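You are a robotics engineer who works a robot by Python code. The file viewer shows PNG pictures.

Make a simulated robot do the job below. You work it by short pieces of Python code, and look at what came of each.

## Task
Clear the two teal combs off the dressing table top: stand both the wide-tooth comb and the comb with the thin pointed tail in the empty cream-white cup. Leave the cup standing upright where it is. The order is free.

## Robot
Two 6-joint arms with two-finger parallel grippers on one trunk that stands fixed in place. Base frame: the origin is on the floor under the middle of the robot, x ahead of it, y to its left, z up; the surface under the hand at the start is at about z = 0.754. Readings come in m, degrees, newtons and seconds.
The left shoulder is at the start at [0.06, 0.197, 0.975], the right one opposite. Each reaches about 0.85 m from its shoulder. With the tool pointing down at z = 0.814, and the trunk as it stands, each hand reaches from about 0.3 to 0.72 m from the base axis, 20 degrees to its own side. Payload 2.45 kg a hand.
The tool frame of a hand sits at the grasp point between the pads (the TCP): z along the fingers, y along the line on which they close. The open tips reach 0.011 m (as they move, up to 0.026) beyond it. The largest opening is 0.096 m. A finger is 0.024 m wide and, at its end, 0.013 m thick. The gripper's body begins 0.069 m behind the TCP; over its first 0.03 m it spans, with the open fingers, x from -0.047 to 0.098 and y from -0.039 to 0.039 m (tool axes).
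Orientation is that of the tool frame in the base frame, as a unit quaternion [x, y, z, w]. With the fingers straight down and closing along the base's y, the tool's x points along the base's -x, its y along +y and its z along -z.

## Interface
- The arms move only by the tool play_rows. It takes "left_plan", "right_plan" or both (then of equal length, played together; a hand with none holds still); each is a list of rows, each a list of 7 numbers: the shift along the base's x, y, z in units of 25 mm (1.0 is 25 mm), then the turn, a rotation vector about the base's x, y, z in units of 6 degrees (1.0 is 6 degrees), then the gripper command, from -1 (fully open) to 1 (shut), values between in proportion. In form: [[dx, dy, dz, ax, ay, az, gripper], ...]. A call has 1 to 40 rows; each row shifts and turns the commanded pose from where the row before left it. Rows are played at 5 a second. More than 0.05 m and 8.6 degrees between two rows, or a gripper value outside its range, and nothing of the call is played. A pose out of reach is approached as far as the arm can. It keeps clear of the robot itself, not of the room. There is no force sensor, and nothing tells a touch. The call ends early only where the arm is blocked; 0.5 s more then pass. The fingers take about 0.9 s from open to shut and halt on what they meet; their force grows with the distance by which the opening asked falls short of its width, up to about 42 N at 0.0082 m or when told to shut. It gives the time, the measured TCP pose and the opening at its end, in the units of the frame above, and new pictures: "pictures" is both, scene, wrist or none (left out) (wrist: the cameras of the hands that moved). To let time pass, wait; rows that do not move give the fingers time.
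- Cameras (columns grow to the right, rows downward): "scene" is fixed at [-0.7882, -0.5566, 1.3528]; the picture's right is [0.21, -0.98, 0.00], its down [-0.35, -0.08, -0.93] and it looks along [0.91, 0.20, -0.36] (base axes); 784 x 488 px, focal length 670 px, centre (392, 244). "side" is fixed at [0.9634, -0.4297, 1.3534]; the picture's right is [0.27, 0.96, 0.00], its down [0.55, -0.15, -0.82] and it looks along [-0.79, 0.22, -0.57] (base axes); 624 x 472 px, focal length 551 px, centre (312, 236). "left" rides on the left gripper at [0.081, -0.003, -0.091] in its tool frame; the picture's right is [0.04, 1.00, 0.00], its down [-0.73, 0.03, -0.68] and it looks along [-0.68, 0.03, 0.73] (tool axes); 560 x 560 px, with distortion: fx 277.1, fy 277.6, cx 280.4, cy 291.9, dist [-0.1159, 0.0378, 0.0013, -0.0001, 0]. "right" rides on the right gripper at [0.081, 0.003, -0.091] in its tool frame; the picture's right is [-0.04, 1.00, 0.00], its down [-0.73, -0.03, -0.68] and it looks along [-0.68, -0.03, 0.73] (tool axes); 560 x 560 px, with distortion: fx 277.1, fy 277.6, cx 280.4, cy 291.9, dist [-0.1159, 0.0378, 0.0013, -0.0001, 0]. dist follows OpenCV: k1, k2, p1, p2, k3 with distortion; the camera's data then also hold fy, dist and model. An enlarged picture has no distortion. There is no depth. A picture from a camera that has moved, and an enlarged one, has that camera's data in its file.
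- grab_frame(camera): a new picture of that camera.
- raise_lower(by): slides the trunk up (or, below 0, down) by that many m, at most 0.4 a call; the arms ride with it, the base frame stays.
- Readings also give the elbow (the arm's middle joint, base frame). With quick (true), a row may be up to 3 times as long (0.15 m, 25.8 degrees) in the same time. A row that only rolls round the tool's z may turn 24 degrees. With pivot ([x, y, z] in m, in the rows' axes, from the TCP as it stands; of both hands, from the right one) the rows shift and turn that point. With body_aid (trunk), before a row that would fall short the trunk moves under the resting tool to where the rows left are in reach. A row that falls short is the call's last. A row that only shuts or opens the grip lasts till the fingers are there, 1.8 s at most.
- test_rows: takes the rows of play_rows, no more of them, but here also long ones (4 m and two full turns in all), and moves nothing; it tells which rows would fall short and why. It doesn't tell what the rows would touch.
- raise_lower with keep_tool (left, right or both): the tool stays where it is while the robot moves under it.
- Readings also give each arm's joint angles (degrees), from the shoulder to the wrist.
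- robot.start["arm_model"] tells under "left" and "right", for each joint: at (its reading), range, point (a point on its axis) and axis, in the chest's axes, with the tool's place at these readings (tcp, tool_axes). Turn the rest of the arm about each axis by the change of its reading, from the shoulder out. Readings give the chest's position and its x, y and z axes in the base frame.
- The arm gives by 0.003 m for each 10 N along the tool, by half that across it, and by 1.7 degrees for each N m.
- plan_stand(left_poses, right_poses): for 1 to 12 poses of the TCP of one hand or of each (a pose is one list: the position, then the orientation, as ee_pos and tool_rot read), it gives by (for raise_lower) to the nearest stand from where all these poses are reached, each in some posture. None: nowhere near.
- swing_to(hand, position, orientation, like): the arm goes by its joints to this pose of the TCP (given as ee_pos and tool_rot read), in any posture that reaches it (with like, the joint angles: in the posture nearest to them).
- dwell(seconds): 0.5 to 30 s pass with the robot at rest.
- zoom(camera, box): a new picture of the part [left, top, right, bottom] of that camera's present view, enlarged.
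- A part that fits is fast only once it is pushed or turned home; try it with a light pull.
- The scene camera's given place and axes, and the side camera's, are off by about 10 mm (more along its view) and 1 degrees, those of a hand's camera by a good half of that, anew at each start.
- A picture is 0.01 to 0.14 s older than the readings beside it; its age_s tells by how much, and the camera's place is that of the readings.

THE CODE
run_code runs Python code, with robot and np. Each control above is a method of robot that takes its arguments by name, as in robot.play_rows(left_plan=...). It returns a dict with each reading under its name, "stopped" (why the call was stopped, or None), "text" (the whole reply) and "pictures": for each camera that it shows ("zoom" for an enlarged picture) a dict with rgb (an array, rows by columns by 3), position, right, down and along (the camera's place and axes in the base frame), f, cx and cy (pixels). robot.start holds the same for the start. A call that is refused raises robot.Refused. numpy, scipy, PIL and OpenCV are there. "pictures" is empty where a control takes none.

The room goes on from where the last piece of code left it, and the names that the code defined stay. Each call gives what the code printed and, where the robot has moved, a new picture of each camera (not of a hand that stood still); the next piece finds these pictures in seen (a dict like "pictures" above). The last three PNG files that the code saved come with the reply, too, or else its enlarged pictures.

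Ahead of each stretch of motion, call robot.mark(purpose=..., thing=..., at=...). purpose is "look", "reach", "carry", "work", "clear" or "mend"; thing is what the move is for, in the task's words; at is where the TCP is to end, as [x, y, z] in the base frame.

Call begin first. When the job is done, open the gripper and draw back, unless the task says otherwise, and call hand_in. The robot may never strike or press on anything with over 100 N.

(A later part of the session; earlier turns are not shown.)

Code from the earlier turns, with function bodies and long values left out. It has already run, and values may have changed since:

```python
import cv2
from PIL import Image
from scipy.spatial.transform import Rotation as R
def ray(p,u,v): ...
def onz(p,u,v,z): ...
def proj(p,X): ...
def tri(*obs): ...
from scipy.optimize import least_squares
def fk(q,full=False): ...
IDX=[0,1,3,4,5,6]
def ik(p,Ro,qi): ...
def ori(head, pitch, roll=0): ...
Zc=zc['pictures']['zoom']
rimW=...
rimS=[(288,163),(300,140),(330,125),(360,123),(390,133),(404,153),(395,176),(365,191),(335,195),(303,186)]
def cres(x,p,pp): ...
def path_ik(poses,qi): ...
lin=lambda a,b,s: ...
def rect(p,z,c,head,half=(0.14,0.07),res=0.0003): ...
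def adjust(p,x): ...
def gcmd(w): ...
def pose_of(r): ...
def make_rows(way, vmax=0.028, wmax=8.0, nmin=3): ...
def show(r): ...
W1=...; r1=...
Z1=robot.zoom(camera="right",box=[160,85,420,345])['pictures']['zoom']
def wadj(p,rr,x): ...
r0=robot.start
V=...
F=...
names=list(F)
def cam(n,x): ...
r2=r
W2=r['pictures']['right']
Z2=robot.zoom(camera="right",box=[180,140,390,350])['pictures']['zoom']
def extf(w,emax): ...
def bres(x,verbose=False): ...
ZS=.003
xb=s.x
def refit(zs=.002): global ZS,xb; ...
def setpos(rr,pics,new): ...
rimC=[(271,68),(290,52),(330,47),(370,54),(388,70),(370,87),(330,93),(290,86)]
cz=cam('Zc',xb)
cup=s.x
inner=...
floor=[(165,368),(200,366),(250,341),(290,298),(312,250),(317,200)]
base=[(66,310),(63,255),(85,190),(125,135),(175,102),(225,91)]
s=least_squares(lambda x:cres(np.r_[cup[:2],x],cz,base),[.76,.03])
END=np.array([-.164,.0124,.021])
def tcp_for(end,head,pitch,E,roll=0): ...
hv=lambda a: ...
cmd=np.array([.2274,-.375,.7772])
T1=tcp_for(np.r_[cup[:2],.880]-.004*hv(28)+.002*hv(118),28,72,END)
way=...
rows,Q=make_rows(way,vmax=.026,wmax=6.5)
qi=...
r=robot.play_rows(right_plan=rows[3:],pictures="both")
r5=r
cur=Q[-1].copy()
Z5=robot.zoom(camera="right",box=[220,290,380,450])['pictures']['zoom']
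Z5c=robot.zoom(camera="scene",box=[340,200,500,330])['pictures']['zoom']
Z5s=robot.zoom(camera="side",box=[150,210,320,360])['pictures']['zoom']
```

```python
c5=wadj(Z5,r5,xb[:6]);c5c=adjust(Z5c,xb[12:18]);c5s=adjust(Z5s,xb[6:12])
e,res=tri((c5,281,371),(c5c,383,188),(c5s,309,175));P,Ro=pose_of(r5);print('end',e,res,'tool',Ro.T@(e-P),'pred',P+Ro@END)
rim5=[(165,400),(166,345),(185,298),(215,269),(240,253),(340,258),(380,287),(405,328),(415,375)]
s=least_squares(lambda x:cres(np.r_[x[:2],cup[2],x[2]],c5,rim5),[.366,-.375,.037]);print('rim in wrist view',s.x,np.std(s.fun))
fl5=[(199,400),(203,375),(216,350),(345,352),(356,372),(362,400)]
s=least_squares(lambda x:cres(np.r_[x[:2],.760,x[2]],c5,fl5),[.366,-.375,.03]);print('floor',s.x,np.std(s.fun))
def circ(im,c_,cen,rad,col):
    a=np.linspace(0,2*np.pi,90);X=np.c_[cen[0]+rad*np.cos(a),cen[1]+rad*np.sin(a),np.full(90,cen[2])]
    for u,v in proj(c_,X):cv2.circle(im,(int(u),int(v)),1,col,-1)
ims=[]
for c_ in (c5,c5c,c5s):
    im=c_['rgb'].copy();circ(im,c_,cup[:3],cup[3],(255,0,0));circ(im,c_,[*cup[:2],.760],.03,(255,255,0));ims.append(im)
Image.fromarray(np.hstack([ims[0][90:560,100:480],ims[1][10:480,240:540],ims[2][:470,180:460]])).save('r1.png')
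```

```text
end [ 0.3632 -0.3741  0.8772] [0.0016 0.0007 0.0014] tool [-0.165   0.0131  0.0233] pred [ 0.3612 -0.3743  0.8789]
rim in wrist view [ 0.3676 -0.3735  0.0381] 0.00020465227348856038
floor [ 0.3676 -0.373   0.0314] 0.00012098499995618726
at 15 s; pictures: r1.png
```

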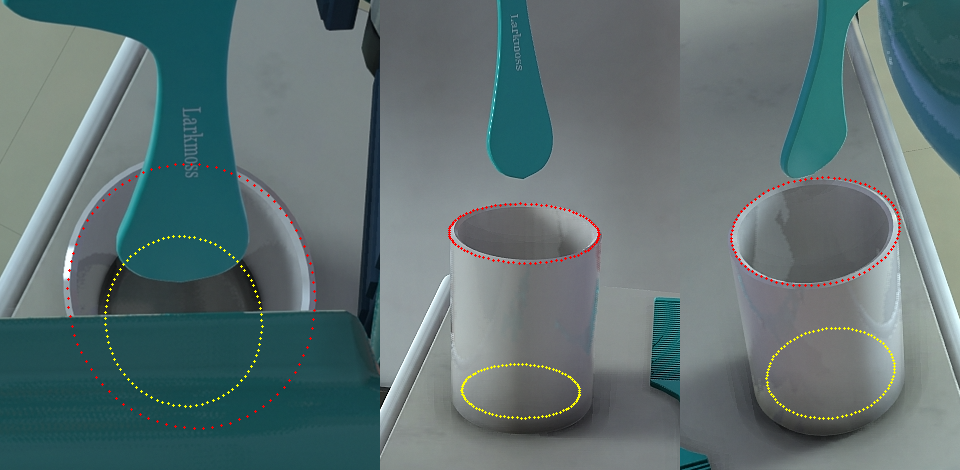

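```python
cup[:2]=[.3665,-.3745]
END=np.array([-.1645,.0127,.0225])
T2=tcp_for(np.r_[cup[:2],.762]+.001*hv(28)+.002*hv(118),28,74,END);print(cur,T2)
Tm=tcp_for(np.r_[cup[:2],.80]+.000*hv(28)+.002*hv(118),28,74,END)
robot.mark(purpose="carry",thing="wide-tooth comb",at=[float(v) for v in T2])
rows,Q=make_rows([cur,[*Tm,28,74,0,.0415],[*T2,28,74,0,.0415]],vmax=.018);print(len(rows))
r=robot.play_rows(right_plan=rows,pictures="both");show(r);r6=r;cur=Q[-1].copy()
Z6=robot.zoom(camera="right",box=[210,280,390,460])['pictures']['zoom']
Z6c=robot.zoom(camera="scene",box=[340,180,520,330])['pictures']['zoom']
Z6s=robot.zoom(camera="side",box=[140,190,330,360])['pictures']['zoom']
```

```text
[ 0.3828 -0.3497  1.0425 28.     72.      0.      0.0415] [ 0.3814 -0.3499  0.9263]
9
{'stopped': None, 'time': 17.1, 'right_ee_pos': [0.3803, -0.3496, 0.9261], 'right_tool_rot': [0.775, 0.193, 0.584, -0.145], 'right_opening': 0.0496, 'right_joint angles': [56.3, -7.5, 0.0, 135.1, 76.7, 65.9, 38.6], 'right_elbow': [0.0568, -0.3031, 1.1973], 'chest position': [0.0008, -0.0004, 0.8768]}
at 17 s; pictures: scene, right, side, 042_zoom.png, 043_zoom.png, 044_zoom.png
```

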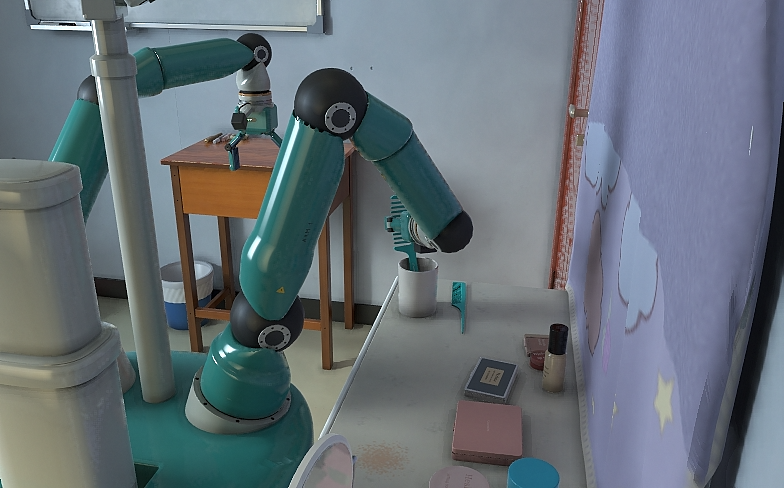

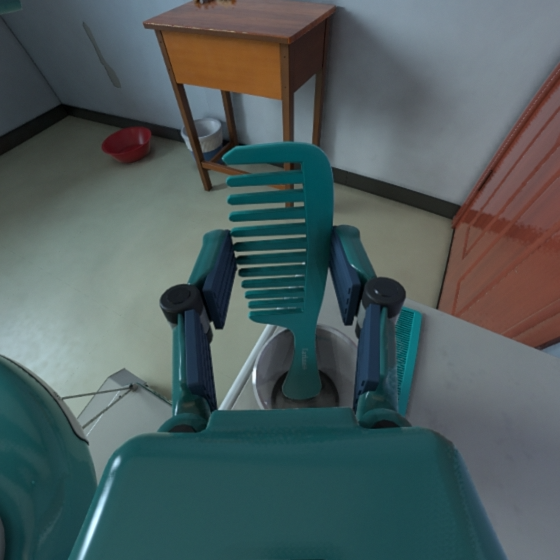

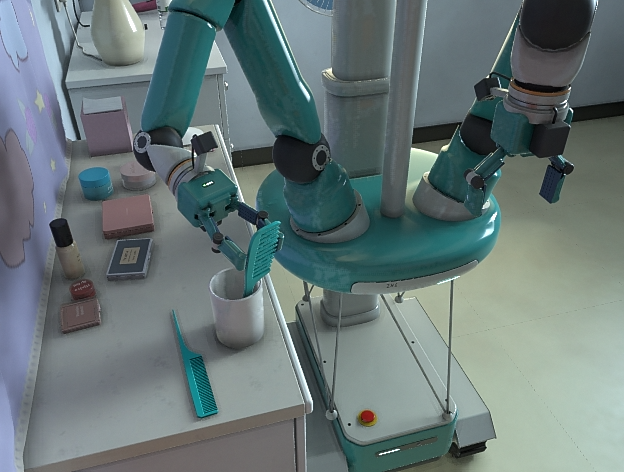

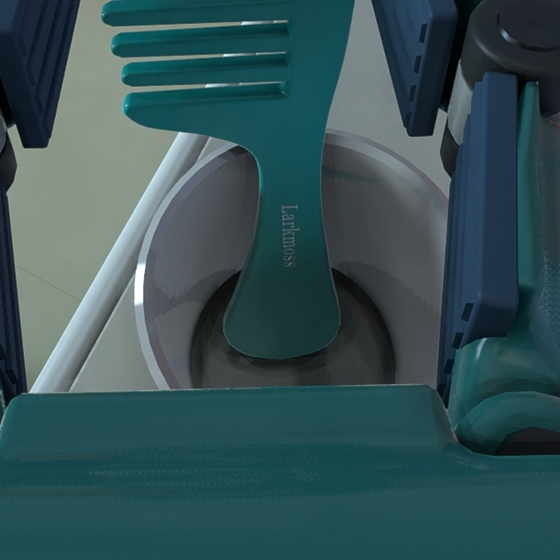

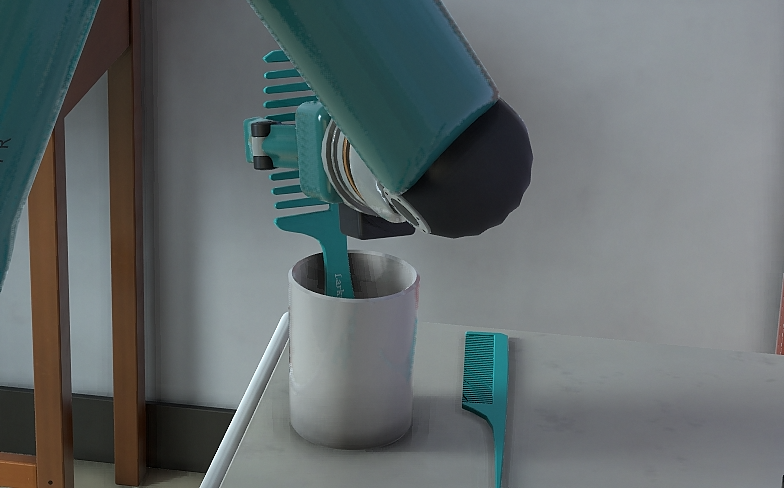

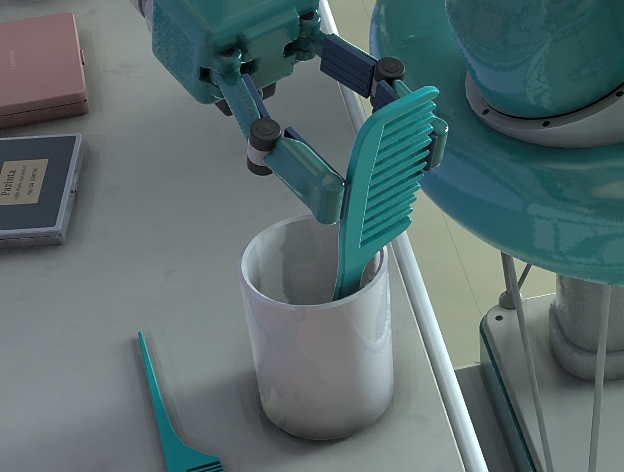

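```python
tz=ori(28,74)[:,2]
Tb=cur[:3]-.045*tz
robot.mark(purpose="clear",thing="wide-tooth comb",at=[float(v) for v in Tb])
rows,Q=make_rows([[*cur[:6],.066],[*Tb,28,74,0,.066]],vmax=.02)
r=robot.play_rows(right_plan=[[0,0,0,0,0,0,gcmd(.054)],[0,0,0,0,0,0,gcmd(.066)]]+rows,pictures="both");show(r);r7=r;cur=Q[-1].copy()
Z7=robot.zoom(camera="right",box=[150,150,420,420])['pictures']['zoom']
Z7c=robot.zoom(camera="scene",box=[340,180,520,330])['pictures']['zoom']
Z7s=robot.zoom(camera="side",box=[140,190,330,360])['pictures']['zoom']
```

```text
{'stopped': None, 'time': 19.5, 'right_ee_pos': [0.3436, -0.369, 0.9403], 'right_tool_rot': [0.775, 0.192, 0.584, -0.145], 'right_opening': 0.0656, 'right_joint angles': [66.2, -10.5, 0.0, 133.3, 70.2, 74.9, 41.0], 'right_elbow': [0.0492, -0.2893, 1.2003], 'chest position': [0.0007, -0.0005, 0.8768]}
at 20 s; pictures: scene, right, side, 047_zoom.png, 048_zoom.png, 049_zoom.png
```

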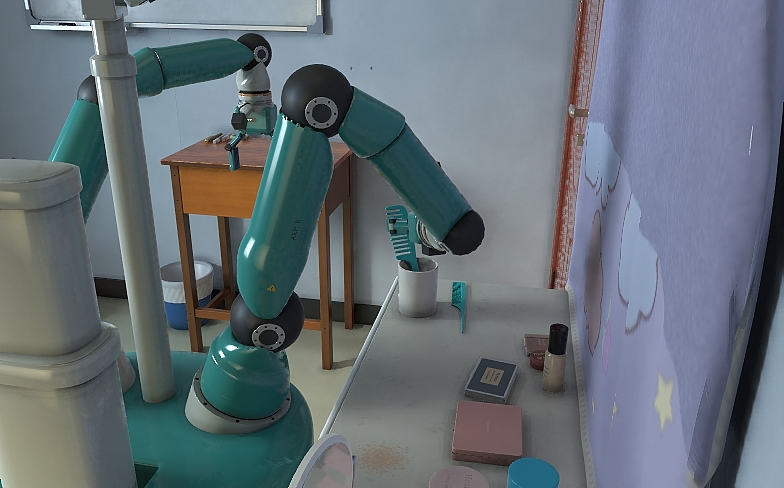

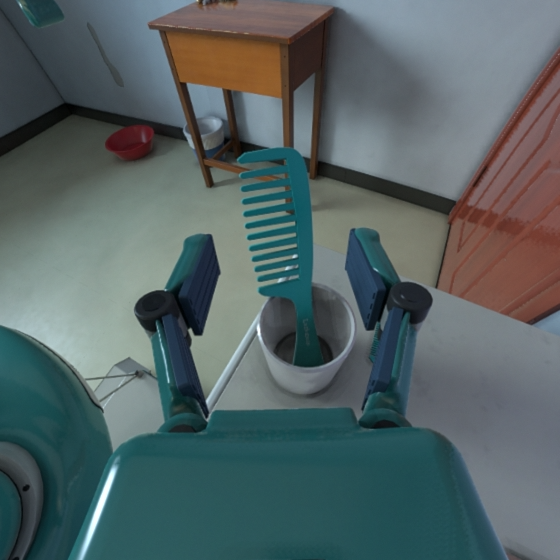

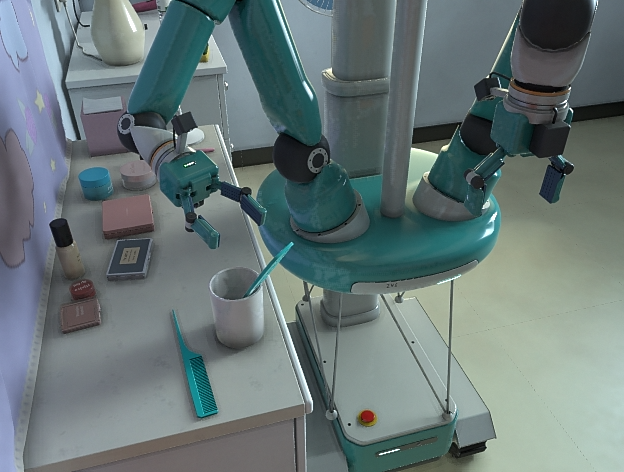

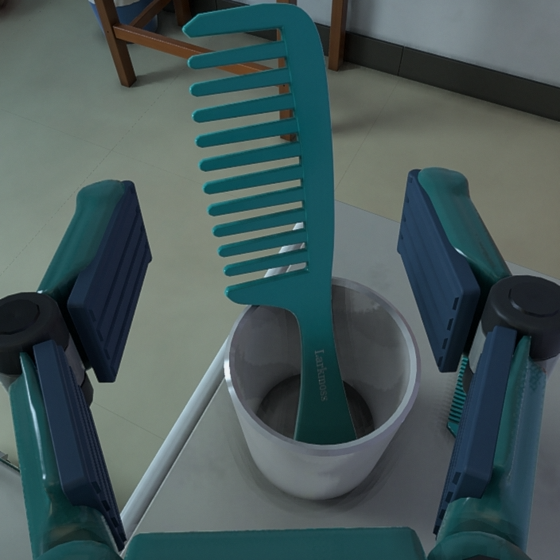

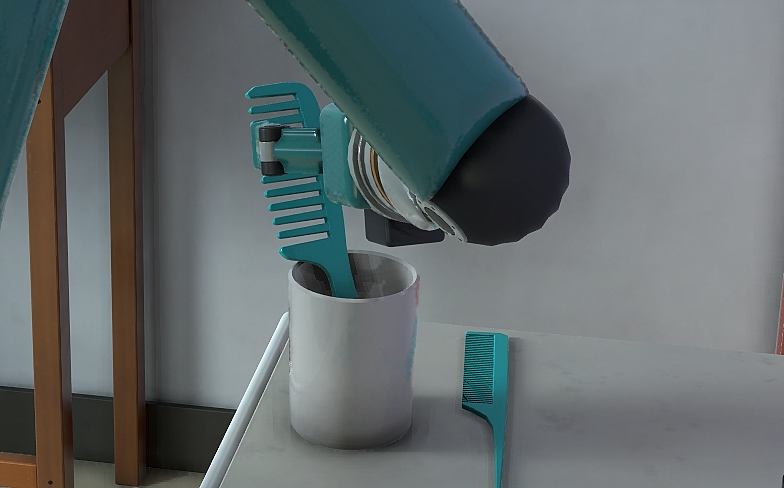

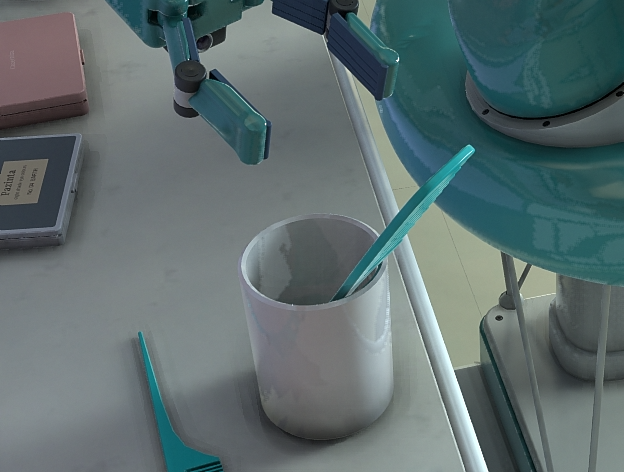

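```python
c7=wadj(Z7,r7,xb[:6]);c7c=adjust(Z7c,xb[12:18]);c7s=adjust(Z7s,xb[6:12])
obs={'in_end':[(c7,280,27),(c7c,296,95)],'in_h':[(c7,306,271),(c7c,328,237)],'tooth_e':[(c7,183,31),(c7c,246,96),(c7s,472,148)],'tooth_1':[(c7,226,293),(c7c,279,252)]}
FP={n:xb[21+3*i:24+3*i] for i,n in enumerate(names)}
A=np.array([FP[n] for n in obs])
def wres(x):
    Rm=R.from_rotvec(x[3:]).as_matrix();B=(A-A.mean(0))@Rm.T+x[:3]
    return np.concatenate([proj(c_,b)[0]-(u,v) for b,n in zip(B,obs) for c_,u,v in obs[n]])
s=least_squares(wres,np.r_[.42,-.33,.9,-hv(118)*1.0]);print(s.fun.round(1))
Rw=R.from_rotvec(s.x[3:]).as_matrix();tw=s.x[:3]
# outline of the wide comb as it lay (a along, b across, from the rectified picture)
outl=np.array([(-.161,-.0157),(-.155,-.004),(-.143,.001),(-.11,-.005),(-.075,-.010),(-.058,-.007),(-.050,.018),(0,.021),(.05,.019),(.053,0),(.048,-.022),(0,-.027),(-.04,-.026),(-.07,-.0235),(-.11,-.027),(-.14,-.0325),(-.155,-.028)])
from matplotlib.path import Path as MP
g=np.array([(a,b) for a in np.arange(-.165,.056,.002) for b in np.arange(-.035,.025,.002)]);g=g[MP(outl).contains_points(g)]
def wide_pts(ab): return (np.array([.2238,-.3730,.7545])+ab[:,:1]*hv(26.5)+ab[:,1:]*hv(116.5)-A.mean(0))@Rw.T+tw
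WP=wide_pts(g);ax=Rw@hv(26.5)
print('lean',np.degrees(np.arccos(ax[2])),'azimuth',np.degrees(np.arctan2(ax[1],ax[0])),'end',wide_pts(outl[:1]),'top',wide_pts(outl[9:10]))
aa=np.linspace(0,2*np.pi,72,endpoint=False)
CP=np.array([[cup[0]+.036*np.cos(a),cup[1]+.036*np.sin(a),z] for a in aa for z in np.linspace(.755,.848,24)])
def box(x0,x1,y0,y1,z0,z1,d=.006): return np.array([(x,y,z) for x in np.linspace(x0,x1,max(2,int((x1-x0)/d)+1)) for y in np.linspace(y0,y1,max(2,int((y1-y0)/d)+1)) for z in np.linspace(z0,z1,max(2,int((z1-z0)/d)+1))])
def grip_pts(w):
    e=extf(w,.026);P_=[box(-.047,.032,-.04,.04,-.135,-.069),box(.03,.098,-.015,.015,-.125,-.08),box(-.042,.042,-.042,.042,-.27,-.135,.012)]
    for sg in(1,-1):
        P_+=[box(-.012,.012,w/2,w/2+.014,e-.05,e,.004)*[1,sg,1],box(-.016,.016,w/2+.005,w/2+.024,e-.06,e-.04,.004)*[1,sg,1],box(-.012,.012,min(.02,w/2),max(.035,w/2+.015),-.07,e-.055,.005)*[1,sg,1]]
    return np.vstack(P_)
from scipy.spatial import cKDTree
kW=cKDTree(WP);kC=cKDTree(CP)
def check(Q,held=None):
    qi=np.array(r['right_joint angles'])
    for q in Q:
        Ro=ori(*q[3:6]);G=q[:3]+grip_pts(q[6])@Ro.T;qi,_=ik(q[:3],Ro,qi)
        t='' if held is None else ' held: comb %.3f cup %.3f zmin %.3f'%(kW.query(q[:3]+held@Ro.T)[0].min(),kC.query(q[:3]+held@Ro.T)[0].min(),(q[:3]+held@Ro.T)[:,2].min())
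        print(q[:6].round(3),'hand: comb %.3f cup %.3f'%(kW.query(G)[0].min(),kC.query(G)[0].min())+t,qi[IDX].round())
way=[cur,[.375,-.430,.925,17,42,0,.055],[.432,-.447,.885,8,12,0,.046],[.456,-.445,.835,4.7,0,0,.044]]
rows,Q=make_rows(way);check(Q);print(robot.test_rows(right_plan=rows)['text'])
```

```text
[ 2.   3.3 -2.  -3.2  0.6 -1.3 -0.7 -1.   2.   2.9  0.  -3.2  4.2 -2.4
  0.1  0.9 -0.6 -1.6]
Traceback (most recent call last):
  File "code19", line 13, in <module>
    from matplotlib.path import Path as MP
ModuleNotFoundError: No module named 'matplotlib'
at 20 s; pictures: none, as the robot has not moved
```

```python
g=np.array([(a,b) for a in np.arange(-.165,.056,.002) for b in np.arange(-.035,.025,.002)])
g=g[[cv2.pointPolygonTest((outl*1000).astype(np.float32),(float(a*1000),float(b*1000)),False)>=0 for a,b in g]]
def wide_pts(ab): return (np.array([.2238,-.3730,.7545])+ab[:,:1]*hv(26.5)+ab[:,1:]*hv(116.5)-A.mean(0))@Rw.T+tw
WP=wide_pts(g);ax=Rw@hv(26.5)
print('lean',np.degrees(np.arccos(ax[2])),'azimuth',np.degrees(np.arctan2(ax[1],ax[0])),'end',wide_pts(outl[:1]),'top',wide_pts(outl[9:10]))
aa=np.linspace(0,2*np.pi,72,endpoint=False)
CP=np.array([[cup[0]+.036*np.cos(a),cup[1]+.036*np.sin(a),z] for a in aa for z in np.linspace(.755,.848,24)])
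def box(x0,x1,y0,y1,z0,z1,d=.006): return np.array([(x,y,z) for x in np.linspace(x0,x1,max(2,int((x1-x0)/d)+1)) for y in np.linspace(y0,y1,max(2,int((y1-y0)/d)+1)) for z in np.linspace(z0,z1,max(2,int((z1-z0)/d)+1))])
def grip_pts(w):
    e=extf(w,.026);P_=[box(-.047,.032,-.04,.04,-.135,-.069),box(.03,.098,-.015,.015,-.125,-.08),box(-.042,.042,-.042,.042,-.27,-.135,.012)]
    for sg in(1,-1):
        P_+=[box(-.012,.012,w/2,w/2+.014,e-.05,e,.004)*[1,sg,1],box(-.016,.016,w/2+.005,w/2+.024,e-.06,e-.04,.004)*[1,sg,1],box(-.012,.012,min(.02,w/2),max(.035,w/2+.015),-.07,e-.055,.005)*[1,sg,1]]
    return np.vstack(P_)
from scipy.spatial import cKDTree
kW=cKDTree(WP);kC=cKDTree(CP)
def check(Q,held=None):
    qi=np.array(r['right_joint angles'])
    for q in Q:
        Ro=ori(*q[3:6]);G=q[:3]+grip_pts(q[6])@Ro.T;qi,_=ik(q[:3],Ro,qi)
        t='' if held is None else ' held: comb %.3f cup %.3f zmin %.3f'%(kW.query(q[:3]+held@Ro.T)[0].min(),kC.query(q[:3]+held@Ro.T)[0].min(),(q[:3]+held@Ro.T)[:,2].min())
        print(q[:6].round(3),'hand: comb %.3f cup %.3f'%(kW.query(G)[0].min(),kC.query(G)[0].min())+t,qi[IDX].round())
way=[cur,[.375,-.430,.925,17,42,0,.055],[.432,-.447,.885,8,12,0,.046],[.456,-.445,.835,4.7,0,0,.044]]
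rows,Q=make_rows(way);check(Q);print(robot.test_rows(right_plan=rows)['text'])
```

```text
lean 31.620785238628486 azimuth 35.033189919685 end [[ 0.3485 -0.3892  0.7543]] top [[ 0.4296 -0.3135  0.938 ]]
[ 0.343 -0.37   0.939 28.    74.     0.   ] hand: comb 0.060 cup 0.073 [ 66. -10. 133.  71.  75.  40.]
[ 0.345 -0.378  0.939 26.908 71.005  0.   ] hand: comb 0.060 cup 0.072 [ 65. -11. 132.  69.  72.  44.]
[ 0.349 -0.392  0.937 24.757 65.004  0.   ] hand: comb 0.061 cup 0.069 [ 63. -12. 129.  65.  66.  51.]
[ 0.356 -0.408  0.934 22.135 57.479  0.   ] hand: comb 0.063 cup 0.066 [ 59. -13. 125.  58.  59.  61.]
[ 0.365 -0.421  0.93  19.586 49.929  0.   ] hand: comb 0.062 cup 0.061 [ 54. -12. 121.  48.  52.  74.]
[ 0.375 -0.43   0.925 17.113 42.354  0.   ] hand: comb 0.057 cup 0.052 [ 47. -11. 117.  35.  48.  90.]
[ 0.386 -0.436  0.919 14.725 34.752  0.   ] hand: comb 0.052 cup 0.045 [ 41.  -9. 112.  21.  46. 108.]
[ 0.401 -0.441  0.911 12.41  27.126  0.   ] hand: comb 0.050 cup 0.036 [ 35.  -4. 107.   6.  48. 125.]
[ 0.417 -0.445  0.9   10.154 19.484  0.   ] hand: comb 0.051 cup 0.030 [ 30.   1. 101.  -5.  53. 138.]
[ 0.432 -0.447  0.885  7.95  11.826  0.   ] hand: comb 0.053 cup 0.031 [ 27.   8.  95. -13.  59. 148.]
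[ 0.446 -0.447  0.861  6.064  5.073  0.   ] hand: comb 0.048 cup 0.038 [ 24.  14.  90. -17.  63. 155.]
[ 0.453 -0.446  0.844  5.126  1.605  0.   ] hand: comb 0.049 cup 0.037 [ 24.  18.  88. -19.  65. 158.]
[ 0.456 -0.445  0.835  4.7    0.     0.   ] hand: comb 0.050 cup 0.039 [ 23.  20.  87. -20.  66. 159.]
every row is in reach
at 20 s; pictures: scene, side
```

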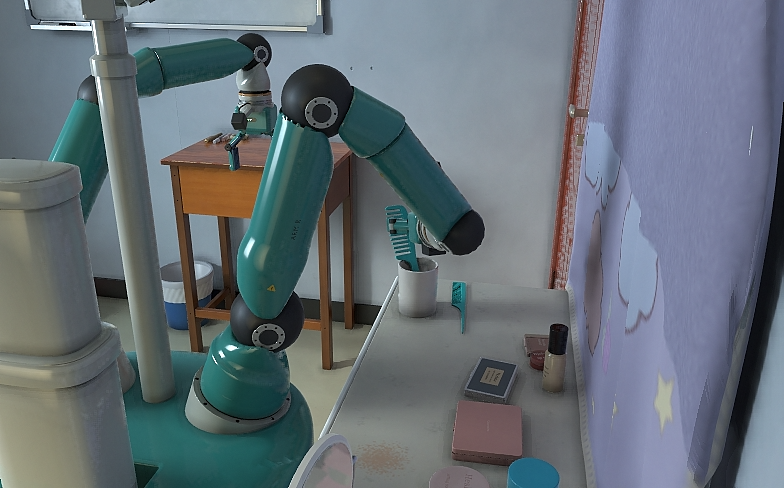

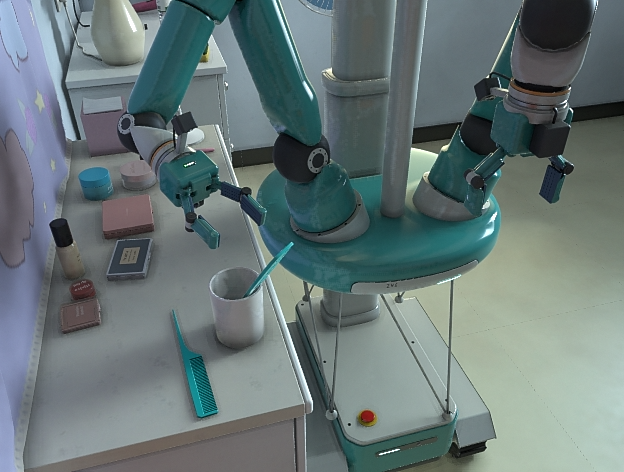

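```python
way=[cur,[.375,-.430,.925,17,42,0,.055],[.434,-.447,.885,8,12,0,.046],[.456,-.445,.820,4.7,0,0,.044]]
rows,Q=make_rows(way,wmax=7)
robot.mark(purpose="reach",thing="comb with the thin pointed tail",at=[.456,-.445,.82])
r=robot.play_rows(right_plan=rows,pictures="both");show(r);r8=r;cur=Q[-1].copy();W8=r['pictures']['right']
Z8=robot.zoom(camera="right",box=[160,100,410,350])['pictures']['zoom']
Z8s=robot.zoom(camera="side",box=[150,310,280,425])['pictures']['zoom']
Image.fromarray(rect(wadj(W8,r8,xb[:6]),.7555,(.456,-.445),4.7,half=(.18,.05),res=.0003)).save('r1.png')
Image.fromarray(cv2.resize(Z8['rgb'],None,fx=2,fy=2,interpolation=cv2.INTER_CUBIC)).save('r2.png')
Image.fromarray(Z8s['rgb']).save('r3.png')
```

```text
{'stopped': None, 'time': 22.7, 'right_ee_pos': [0.4553, -0.4436, 0.8205], 'right_tool_rot': [0.999, 0.041, 0.0, 0.001], 'right_opening': 0.044, 'right_joint angles': [23.9, 20.5, 0.0, 88.9, -20.6, 63.6, 159.6], 'right_elbow': [0.1987, -0.3569, 1.1413], 'chest position': [0.0008, -0.0004, 0.8768]}
at 23 s; pictures: scene, right, side, r1.png, r2.png, r3.png
```

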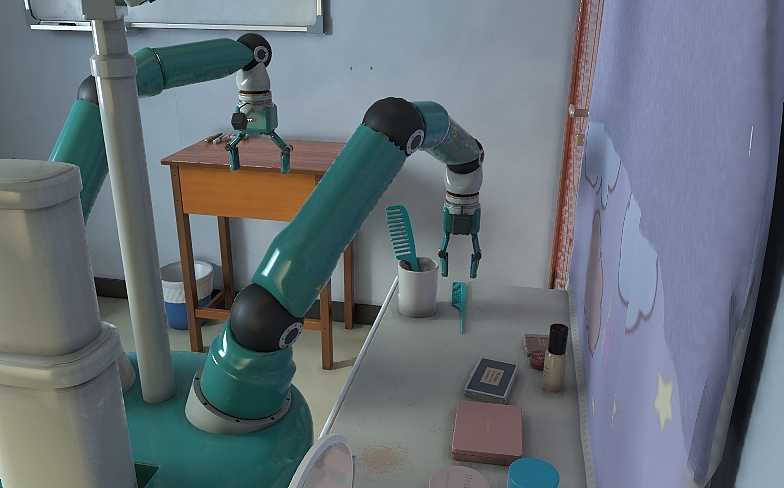

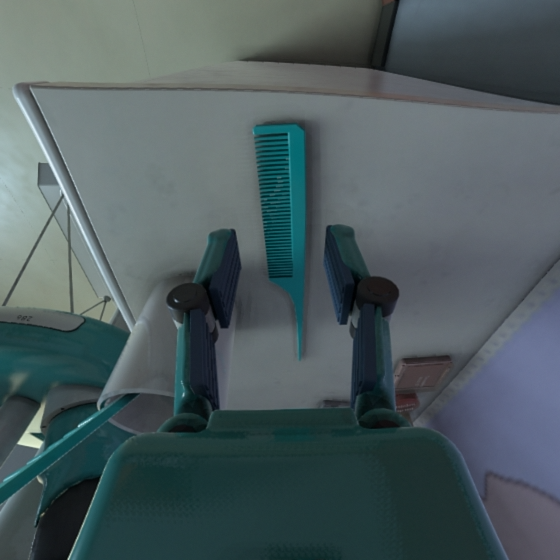

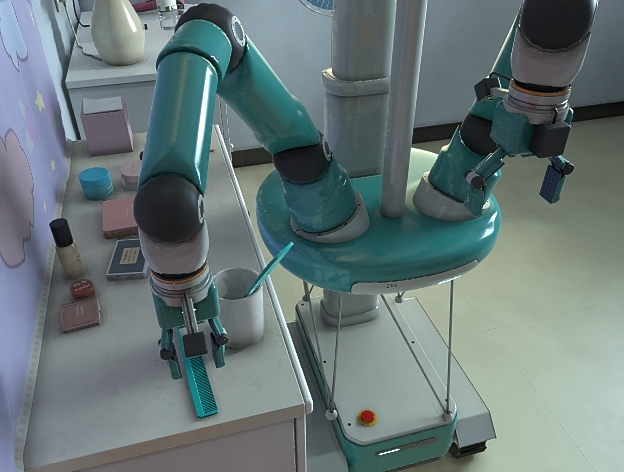

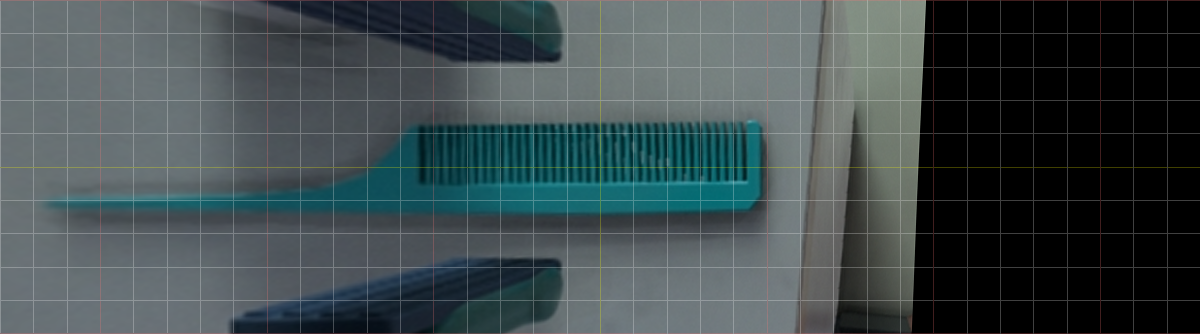

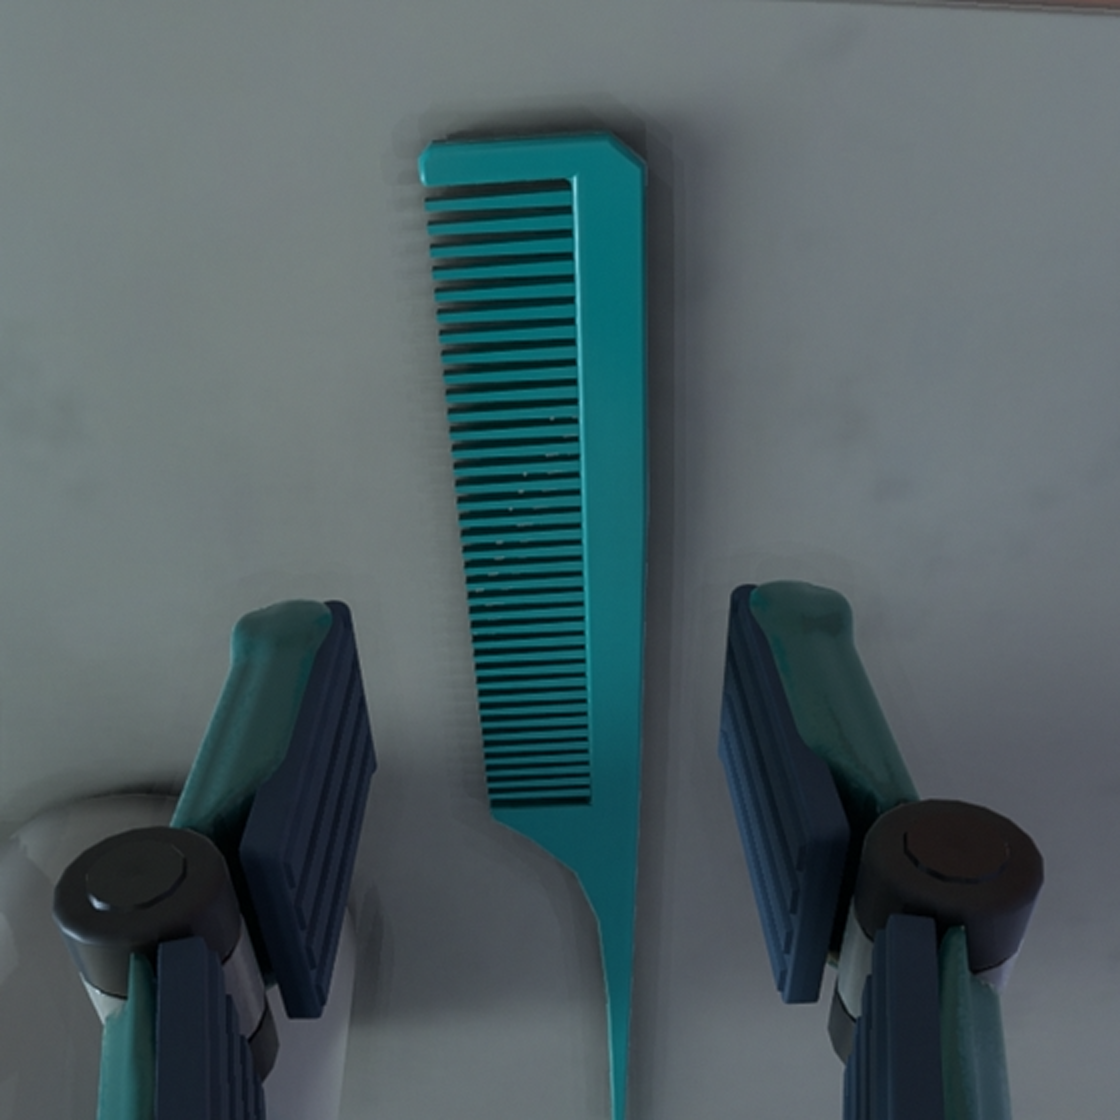

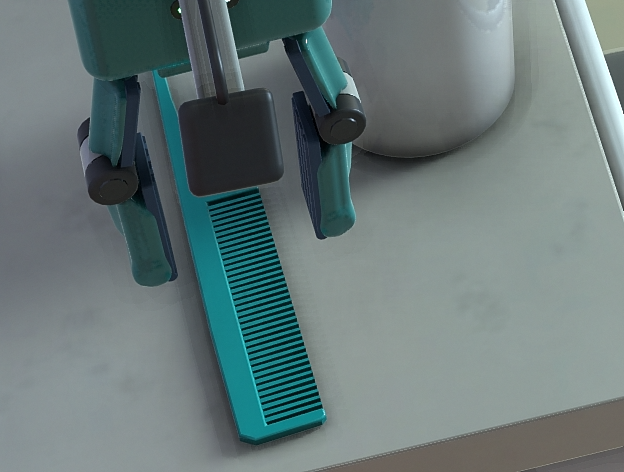

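```python
G2=[.456,-.4458,.7795]
robot.mark(purpose="reach",thing="comb with the thin pointed tail",at=G2)
rows,Q=make_rows([cur,[*G2,5.1,0,0,.044]],vmax=.016)
gt=gcmd(.0195)
r=robot.play_rows(right_plan=rows+[[0,0,0,0,0,0,gcmd(.034)],[0,0,0,0,0,0,gt],[0,0,0,0,0,0,gt]],pictures="both");show(r);r9=r;cur=Q[-1].copy();cur[6]=.0195;W9=r['pictures']['right']
Z9=robot.zoom(camera="right",box=[190,140,380,330])['pictures']['zoom']
Z9s=robot.zoom(camera="side",box=[150,335,260,425])['pictures']['zoom']
Z9c=robot.zoom(camera="scene",box=[420,260,500,340])['pictures']['zoom']
```

```text
{'stopped': None, 'time': 25.2, 'right_ee_pos': [0.4562, -0.4441, 0.7811], 'right_tool_rot': [0.999, 0.046, 0.001, 0.001], 'right_opening': 0.0274, 'right_joint angles': [25.5, 23.4, 0.0, 92.0, -21.6, 57.5, 159.8], 'right_elbow': [0.2075, -0.3655, 1.1293], 'chest position': [0.0008, -0.0004, 0.8768]}
at 25 s; pictures: scene, right, side, 058_zoom.png, 059_zoom.png, 060_zoom.png
```

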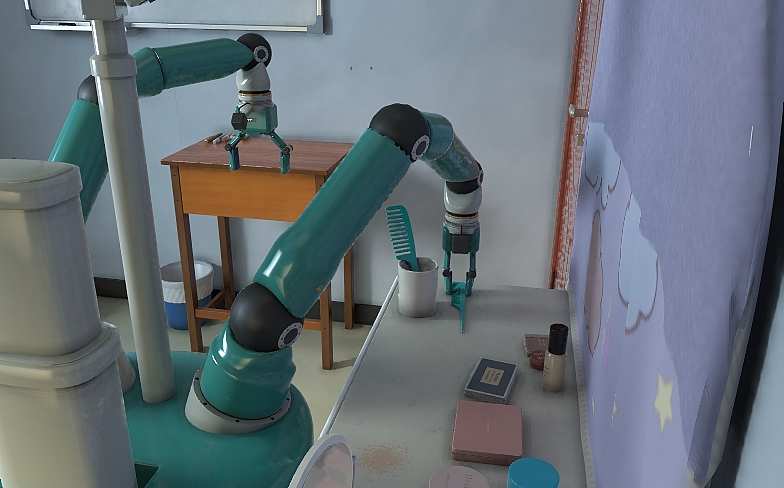

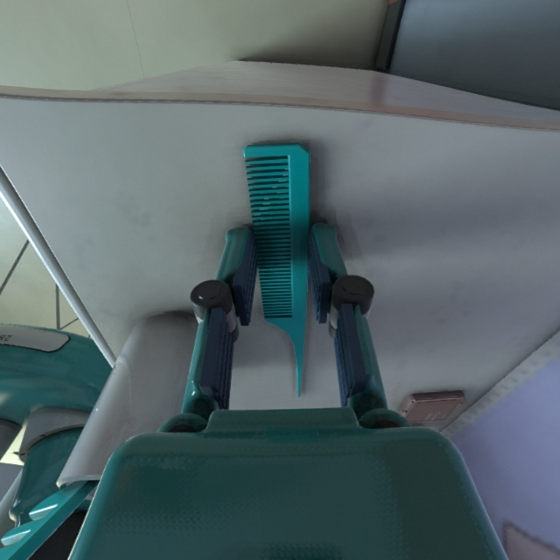

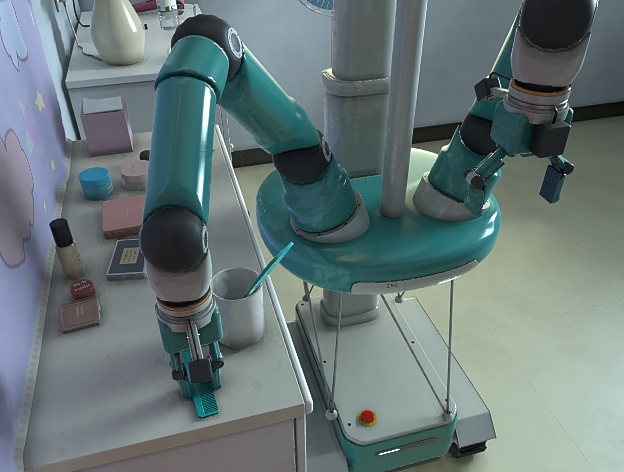

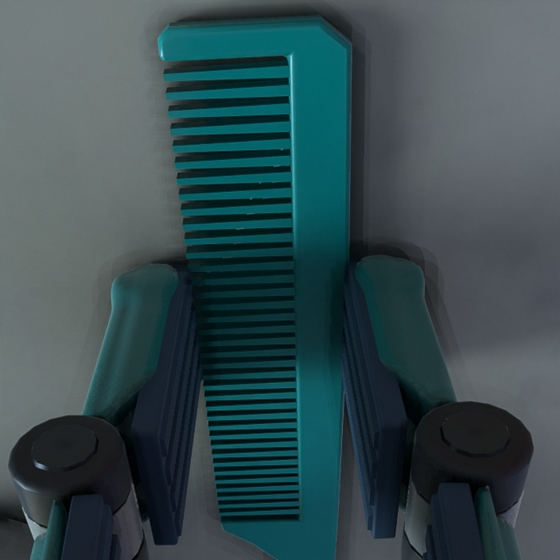

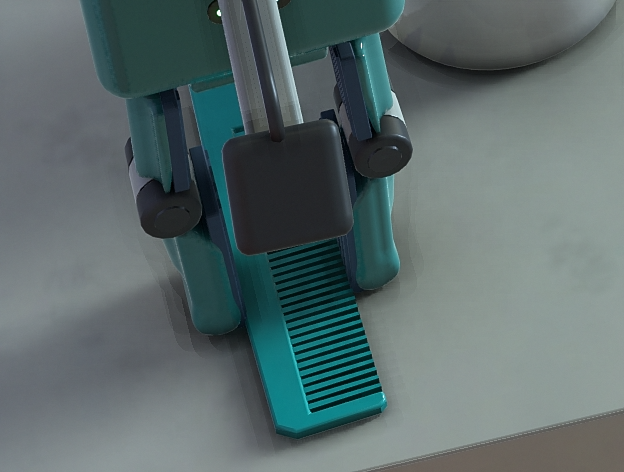

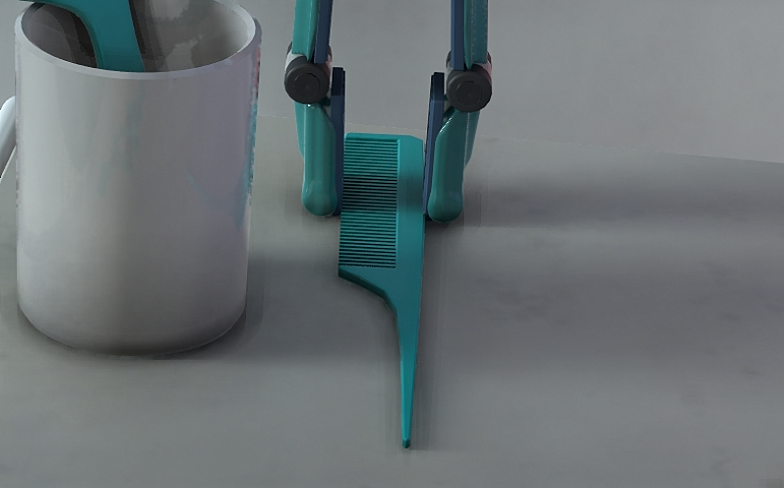

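```python
c9=wadj(W9,r9,xb[:6]);P,Ro=pose_of(r9)
print('tip in tool',Ro.T@(onz(c9,298,396.5,P[2]-.0238)-P))
TIP=np.array([-.1655,.0105,.0238])
to=np.array([(-.1655,-.0115),(-.075,-.0128),(0,-.0135),(.045,-.0128),(.048,-.009),(.048,.0135),(-.0555,.0128),(-.0705,-.002),(-.084,-.0058),(-.1655,-.0092)])
gg=np.array([(a,b) for a in np.arange(-.1655,.05,.0015) for b in np.arange(-.0145,.015,.001)])
gg=gg[[cv2.pointPolygonTest((to*1000).astype(np.float32),(float(a*1000),float(b*1000)),False)>=0 for a,b in gg]]
HP=np.c_[gg[:,0],-gg[:,1],np.full(len(gg),.0238)]
CPi=np.array([[cup[0]+rr*np.cos(a),cup[1]+rr*np.sin(a),z] for a in np.linspace(0,2*np.pi,150) for z in np.linspace(.76,.848,45) for rr in (.0325+(z-.76)/.088*.002,.037)]);kC=cKDTree(CPi)
def tipat(al,la,z): return np.r_[cup[:2],z]+al*hv(35)+la*hv(125)
for al,la,hd,pt,ro in [(-.006,-.024,30,74,0),(-.008,-.024,35,72,0),(-.008,-.024,40,72,0),(-.006,-.024,40,74,0),(-.004,-.024,35,75,0),(-.010,-.024,35,72,-2),(-.010,-.024,35,72,2),(-.006,-.024,35,73,2)]:
    Ro=ori(hd,pt,ro);T=tipat(al,la,.761)-Ro@TIP;H=T+HP@Ro.T;lo=H[:,2]<.82
    print(al,la,hd,pt,ro,T,'comb lo %.4f hi %.4f cup lo %.4f hi %.4f hand %.3f'%(kW.query(H[lo])[0].min(),kW.query(H[~lo])[0].min(),kC.query(H[lo])[0].min(),kC.query(H[~lo])[0].min(),kW.query(T+grip_pts(.045)@Ro.T)[0].min()))
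T3=tcp_for(tipat(-.002,-.022,.875),35,76,TIP)
way=[cur,[cur[0],cur[1],.825,5.1,0,0,.0195],[.452,-.445,.925,10,24,0,.0195],[.425,-.425,1.015,22,52,0,.0195],[*T3,35,76,0,.0195]]
rows,Q=make_rows(way,vmax=.026,wmax=6.5);check(Q,HP);print(robot.test_rows(right_plan=rows)['text'])
```

```text
tip in tool [-0.1591  0.0104  0.0235]
-0.006 -0.024 30 74 0 [ 0.3898 -0.3771  0.9266] comb lo 0.0079 hi 0.0136 cup lo 0.0055 hi 0.0009 hand 0.022
-0.008 -0.024 35 72 0 [ 0.391  -0.3738  0.9258] comb lo 0.0066 hi 0.0126 cup lo 0.0063 hi 0.0015 hand 0.021
-0.008 -0.024 40 72 0 [ 0.3888 -0.3724  0.9258] comb lo 0.0061 hi 0.0114 cup lo 0.0064 hi 0.0034 hand 0.024
-0.006 -0.024 40 74 0 [ 0.386  -0.3749  0.9266] comb lo 0.0067 hi 0.0114 cup lo 0.0069 hi 0.0040 hand 0.027
-0.004 -0.024 35 75 0 [ 0.3872 -0.3765  0.927 ] comb lo 0.0079 hi 0.0122 cup lo 0.0064 hi 0.0022 hand 0.025
-0.01 -0.024 35 72 -2 [ 0.386  -0.3703  0.9253] comb lo 0.0051 hi 0.0118 cup lo 0.0057 hi 0.0053 hand 0.021
-0.01 -0.024 35 72 2 [ 0.3928 -0.3796  0.926 ] comb lo 0.0063 hi 0.0152 cup lo 0.0053 hi 0.0007 hand 0.024
-0.006 -0.024 35 73 2 [ 0.3937 -0.379   0.9265] comb lo 0.0082 hi 0.0143 cup lo 0.0042 hi 0.0005 hand 0.023
[ 0.456 -0.446  0.78   5.1    0.     0.   ] hand: comb 0.047 cup 0.016 held: comb 0.056 cup 0.036 zmin 0.756 [ 26.  24.  92. -22.  57. 160.]
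[ 0.456 -0.446  0.79   5.1    0.     0.   ] hand: comb 0.049 cup 0.019 held: comb 0.055 cup 0.035 zmin 0.766 [ 25.  23.  91. -21.  59. 160.]
[ 0.456 -0.446  0.81   5.1    0.     0.   ] hand: comb 0.055 cup 0.035 held: comb 0.056 cup 0.035 zmin 0.787 [ 25.  22.  89. -21.  62. 159.]
[ 0.456 -0.446  0.836  5.194  0.549  0.   ] hand: comb 0.062 cup 0.044 held: comb 0.063 cup 0.035 zmin 0.811 [ 24.  20.  87. -20.  66. 158.]
[ 0.455 -0.446  0.862  5.994  5.049  0.   ] hand: comb 0.063 cup 0.049 held: comb 0.069 cup 0.036 zmin 0.824 [ 24.  16.  88. -17.  64. 155.]
[ 0.454 -0.446  0.885  7.185 11.367  0.   ] hand: comb 0.066 cup 0.056 held: comb 0.076 cup 0.038 zmin 0.829 [ 25.  11.  91. -13.  60. 151.]
[ 0.453 -0.445  0.904  8.48  17.668  0.   ] hand: comb 0.071 cup 0.063 held: comb 0.079 cup 0.043 zmin 0.831 [ 26.   7.  93.  -8.  56. 145.]
[ 0.452 -0.445  0.925  9.979 23.923  0.   ] hand: comb 0.077 cup 0.074 held: comb 0.084 cup 0.053 zmin 0.836 [ 28.   4.  95.  -2.  53. 139.]
[ 0.449 -0.443  0.948 11.961 30.04   0.   ] hand: comb 0.080 cup 0.090 held: comb 0.089 cup 0.061 zmin 0.844 [ 30.   0.  96.   5.  52. 130.]
[ 0.444 -0.44   0.97  14.379 36.     0.   ] hand: comb 0.083 cup 0.106 held: comb 0.092 cup 0.065 zmin 0.853 [ 33.  -3.  97.  14.  52. 121.]
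[ 0.438 -0.435  0.99  17.063 41.845  0.   ] hand: comb 0.085 cup 0.122 held: comb 0.095 cup 0.066 zmin 0.862 [ 36.  -5.  99.  23.  53. 112.]
[ 0.43  -0.43   1.006 19.874 47.631  0.   ] hand: comb 0.088 cup 0.136 held: comb 0.096 cup 0.064 zmin 0.868 [ 39.  -7. 100.  32.  55. 102.]
[ 0.423 -0.423  1.017 22.686 53.416  0.   ] hand: comb 0.091 cup 0.147 held: comb 0.095 cup 0.057 zmin 0.870 [ 43.  -9. 102.  42.  59.  92.]
[ 0.415 -0.415  1.026 25.579 59.162  0.   ] hand: comb 0.093 cup 0.156 held: comb 0.092 cup 0.046 zmin 0.872 [ 46. -10. 104.  50.  63.  83.]
[ 0.406 -0.403  1.034 28.603 64.839  0.   ] hand: comb 0.096 cup 0.164 held: comb 0.084 cup 0.035 zmin 0.874 [ 49. -11. 107.  57.  68.  76.]
[ 0.396 -0.39   1.039 31.747 70.451  0.   ] hand: comb 0.098 cup 0.171 held: comb 0.066 cup 0.028 zmin 0.875 [ 52. -11. 110.  62.  73.  69.]
[ 0.389 -0.38   1.041 33.904 74.157  0.   ] hand: comb 0.099 cup 0.169 held: comb 0.054 cup 0.028 zmin 0.875 [ 54. -11. 113.  66.  77.  65.]
[ 0.385 -0.375  1.041 35.    76.     0.   ] hand: comb 0.099 cup 0.167 held: comb 0.048 cup 0.029 zmin 0.875 [ 54. -11. 114.  67.  79.  63.]
every row is in reach
at 25 s; pictures: scene, side
```

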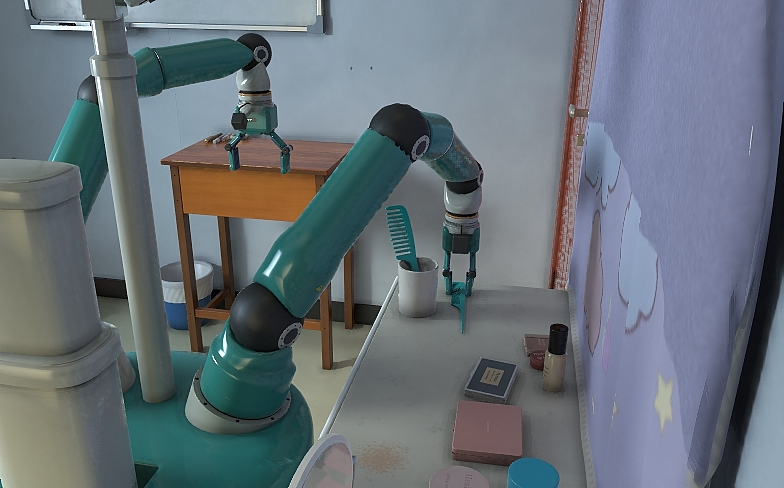

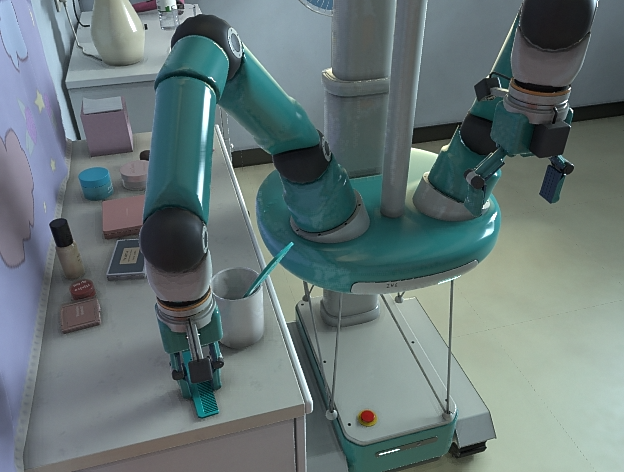

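```python
robot.mark(purpose="carry",thing="comb with the thin pointed tail",at=[float(v) for v in T3])
r=robot.play_rows(right_plan=rows[:3],pictures="both");show(r);r10=r;W10=r['pictures']['right']
Z10=robot.zoom(camera="right",box=[190,140,380,330])['pictures']['zoom']
Z10s=robot.zoom(camera="side",box=[140,280,280,400])['pictures']['zoom']
Z10c=robot.zoom(camera="scene",box=[420,235,500,315])['pictures']['zoom']
```

```text
{'stopped': None, 'time': 26.3, 'right_ee_pos': [0.4552, -0.446, 0.8367], 'right_tool_rot': [0.999, 0.046, 0.005, 0.001], 'right_opening': 0.0274, 'right_joint angles': [23.4, 19.3, 0.0, 87.3, -20.0, 65.9, 158.2], 'right_elbow': [0.1913, -0.3555, 1.1432], 'chest position': [0.001, -0.0005, 0.8768]}
at 27 s; pictures: scene, right, side, 065_zoom.png, 066_zoom.png, 067_zoom.png
```

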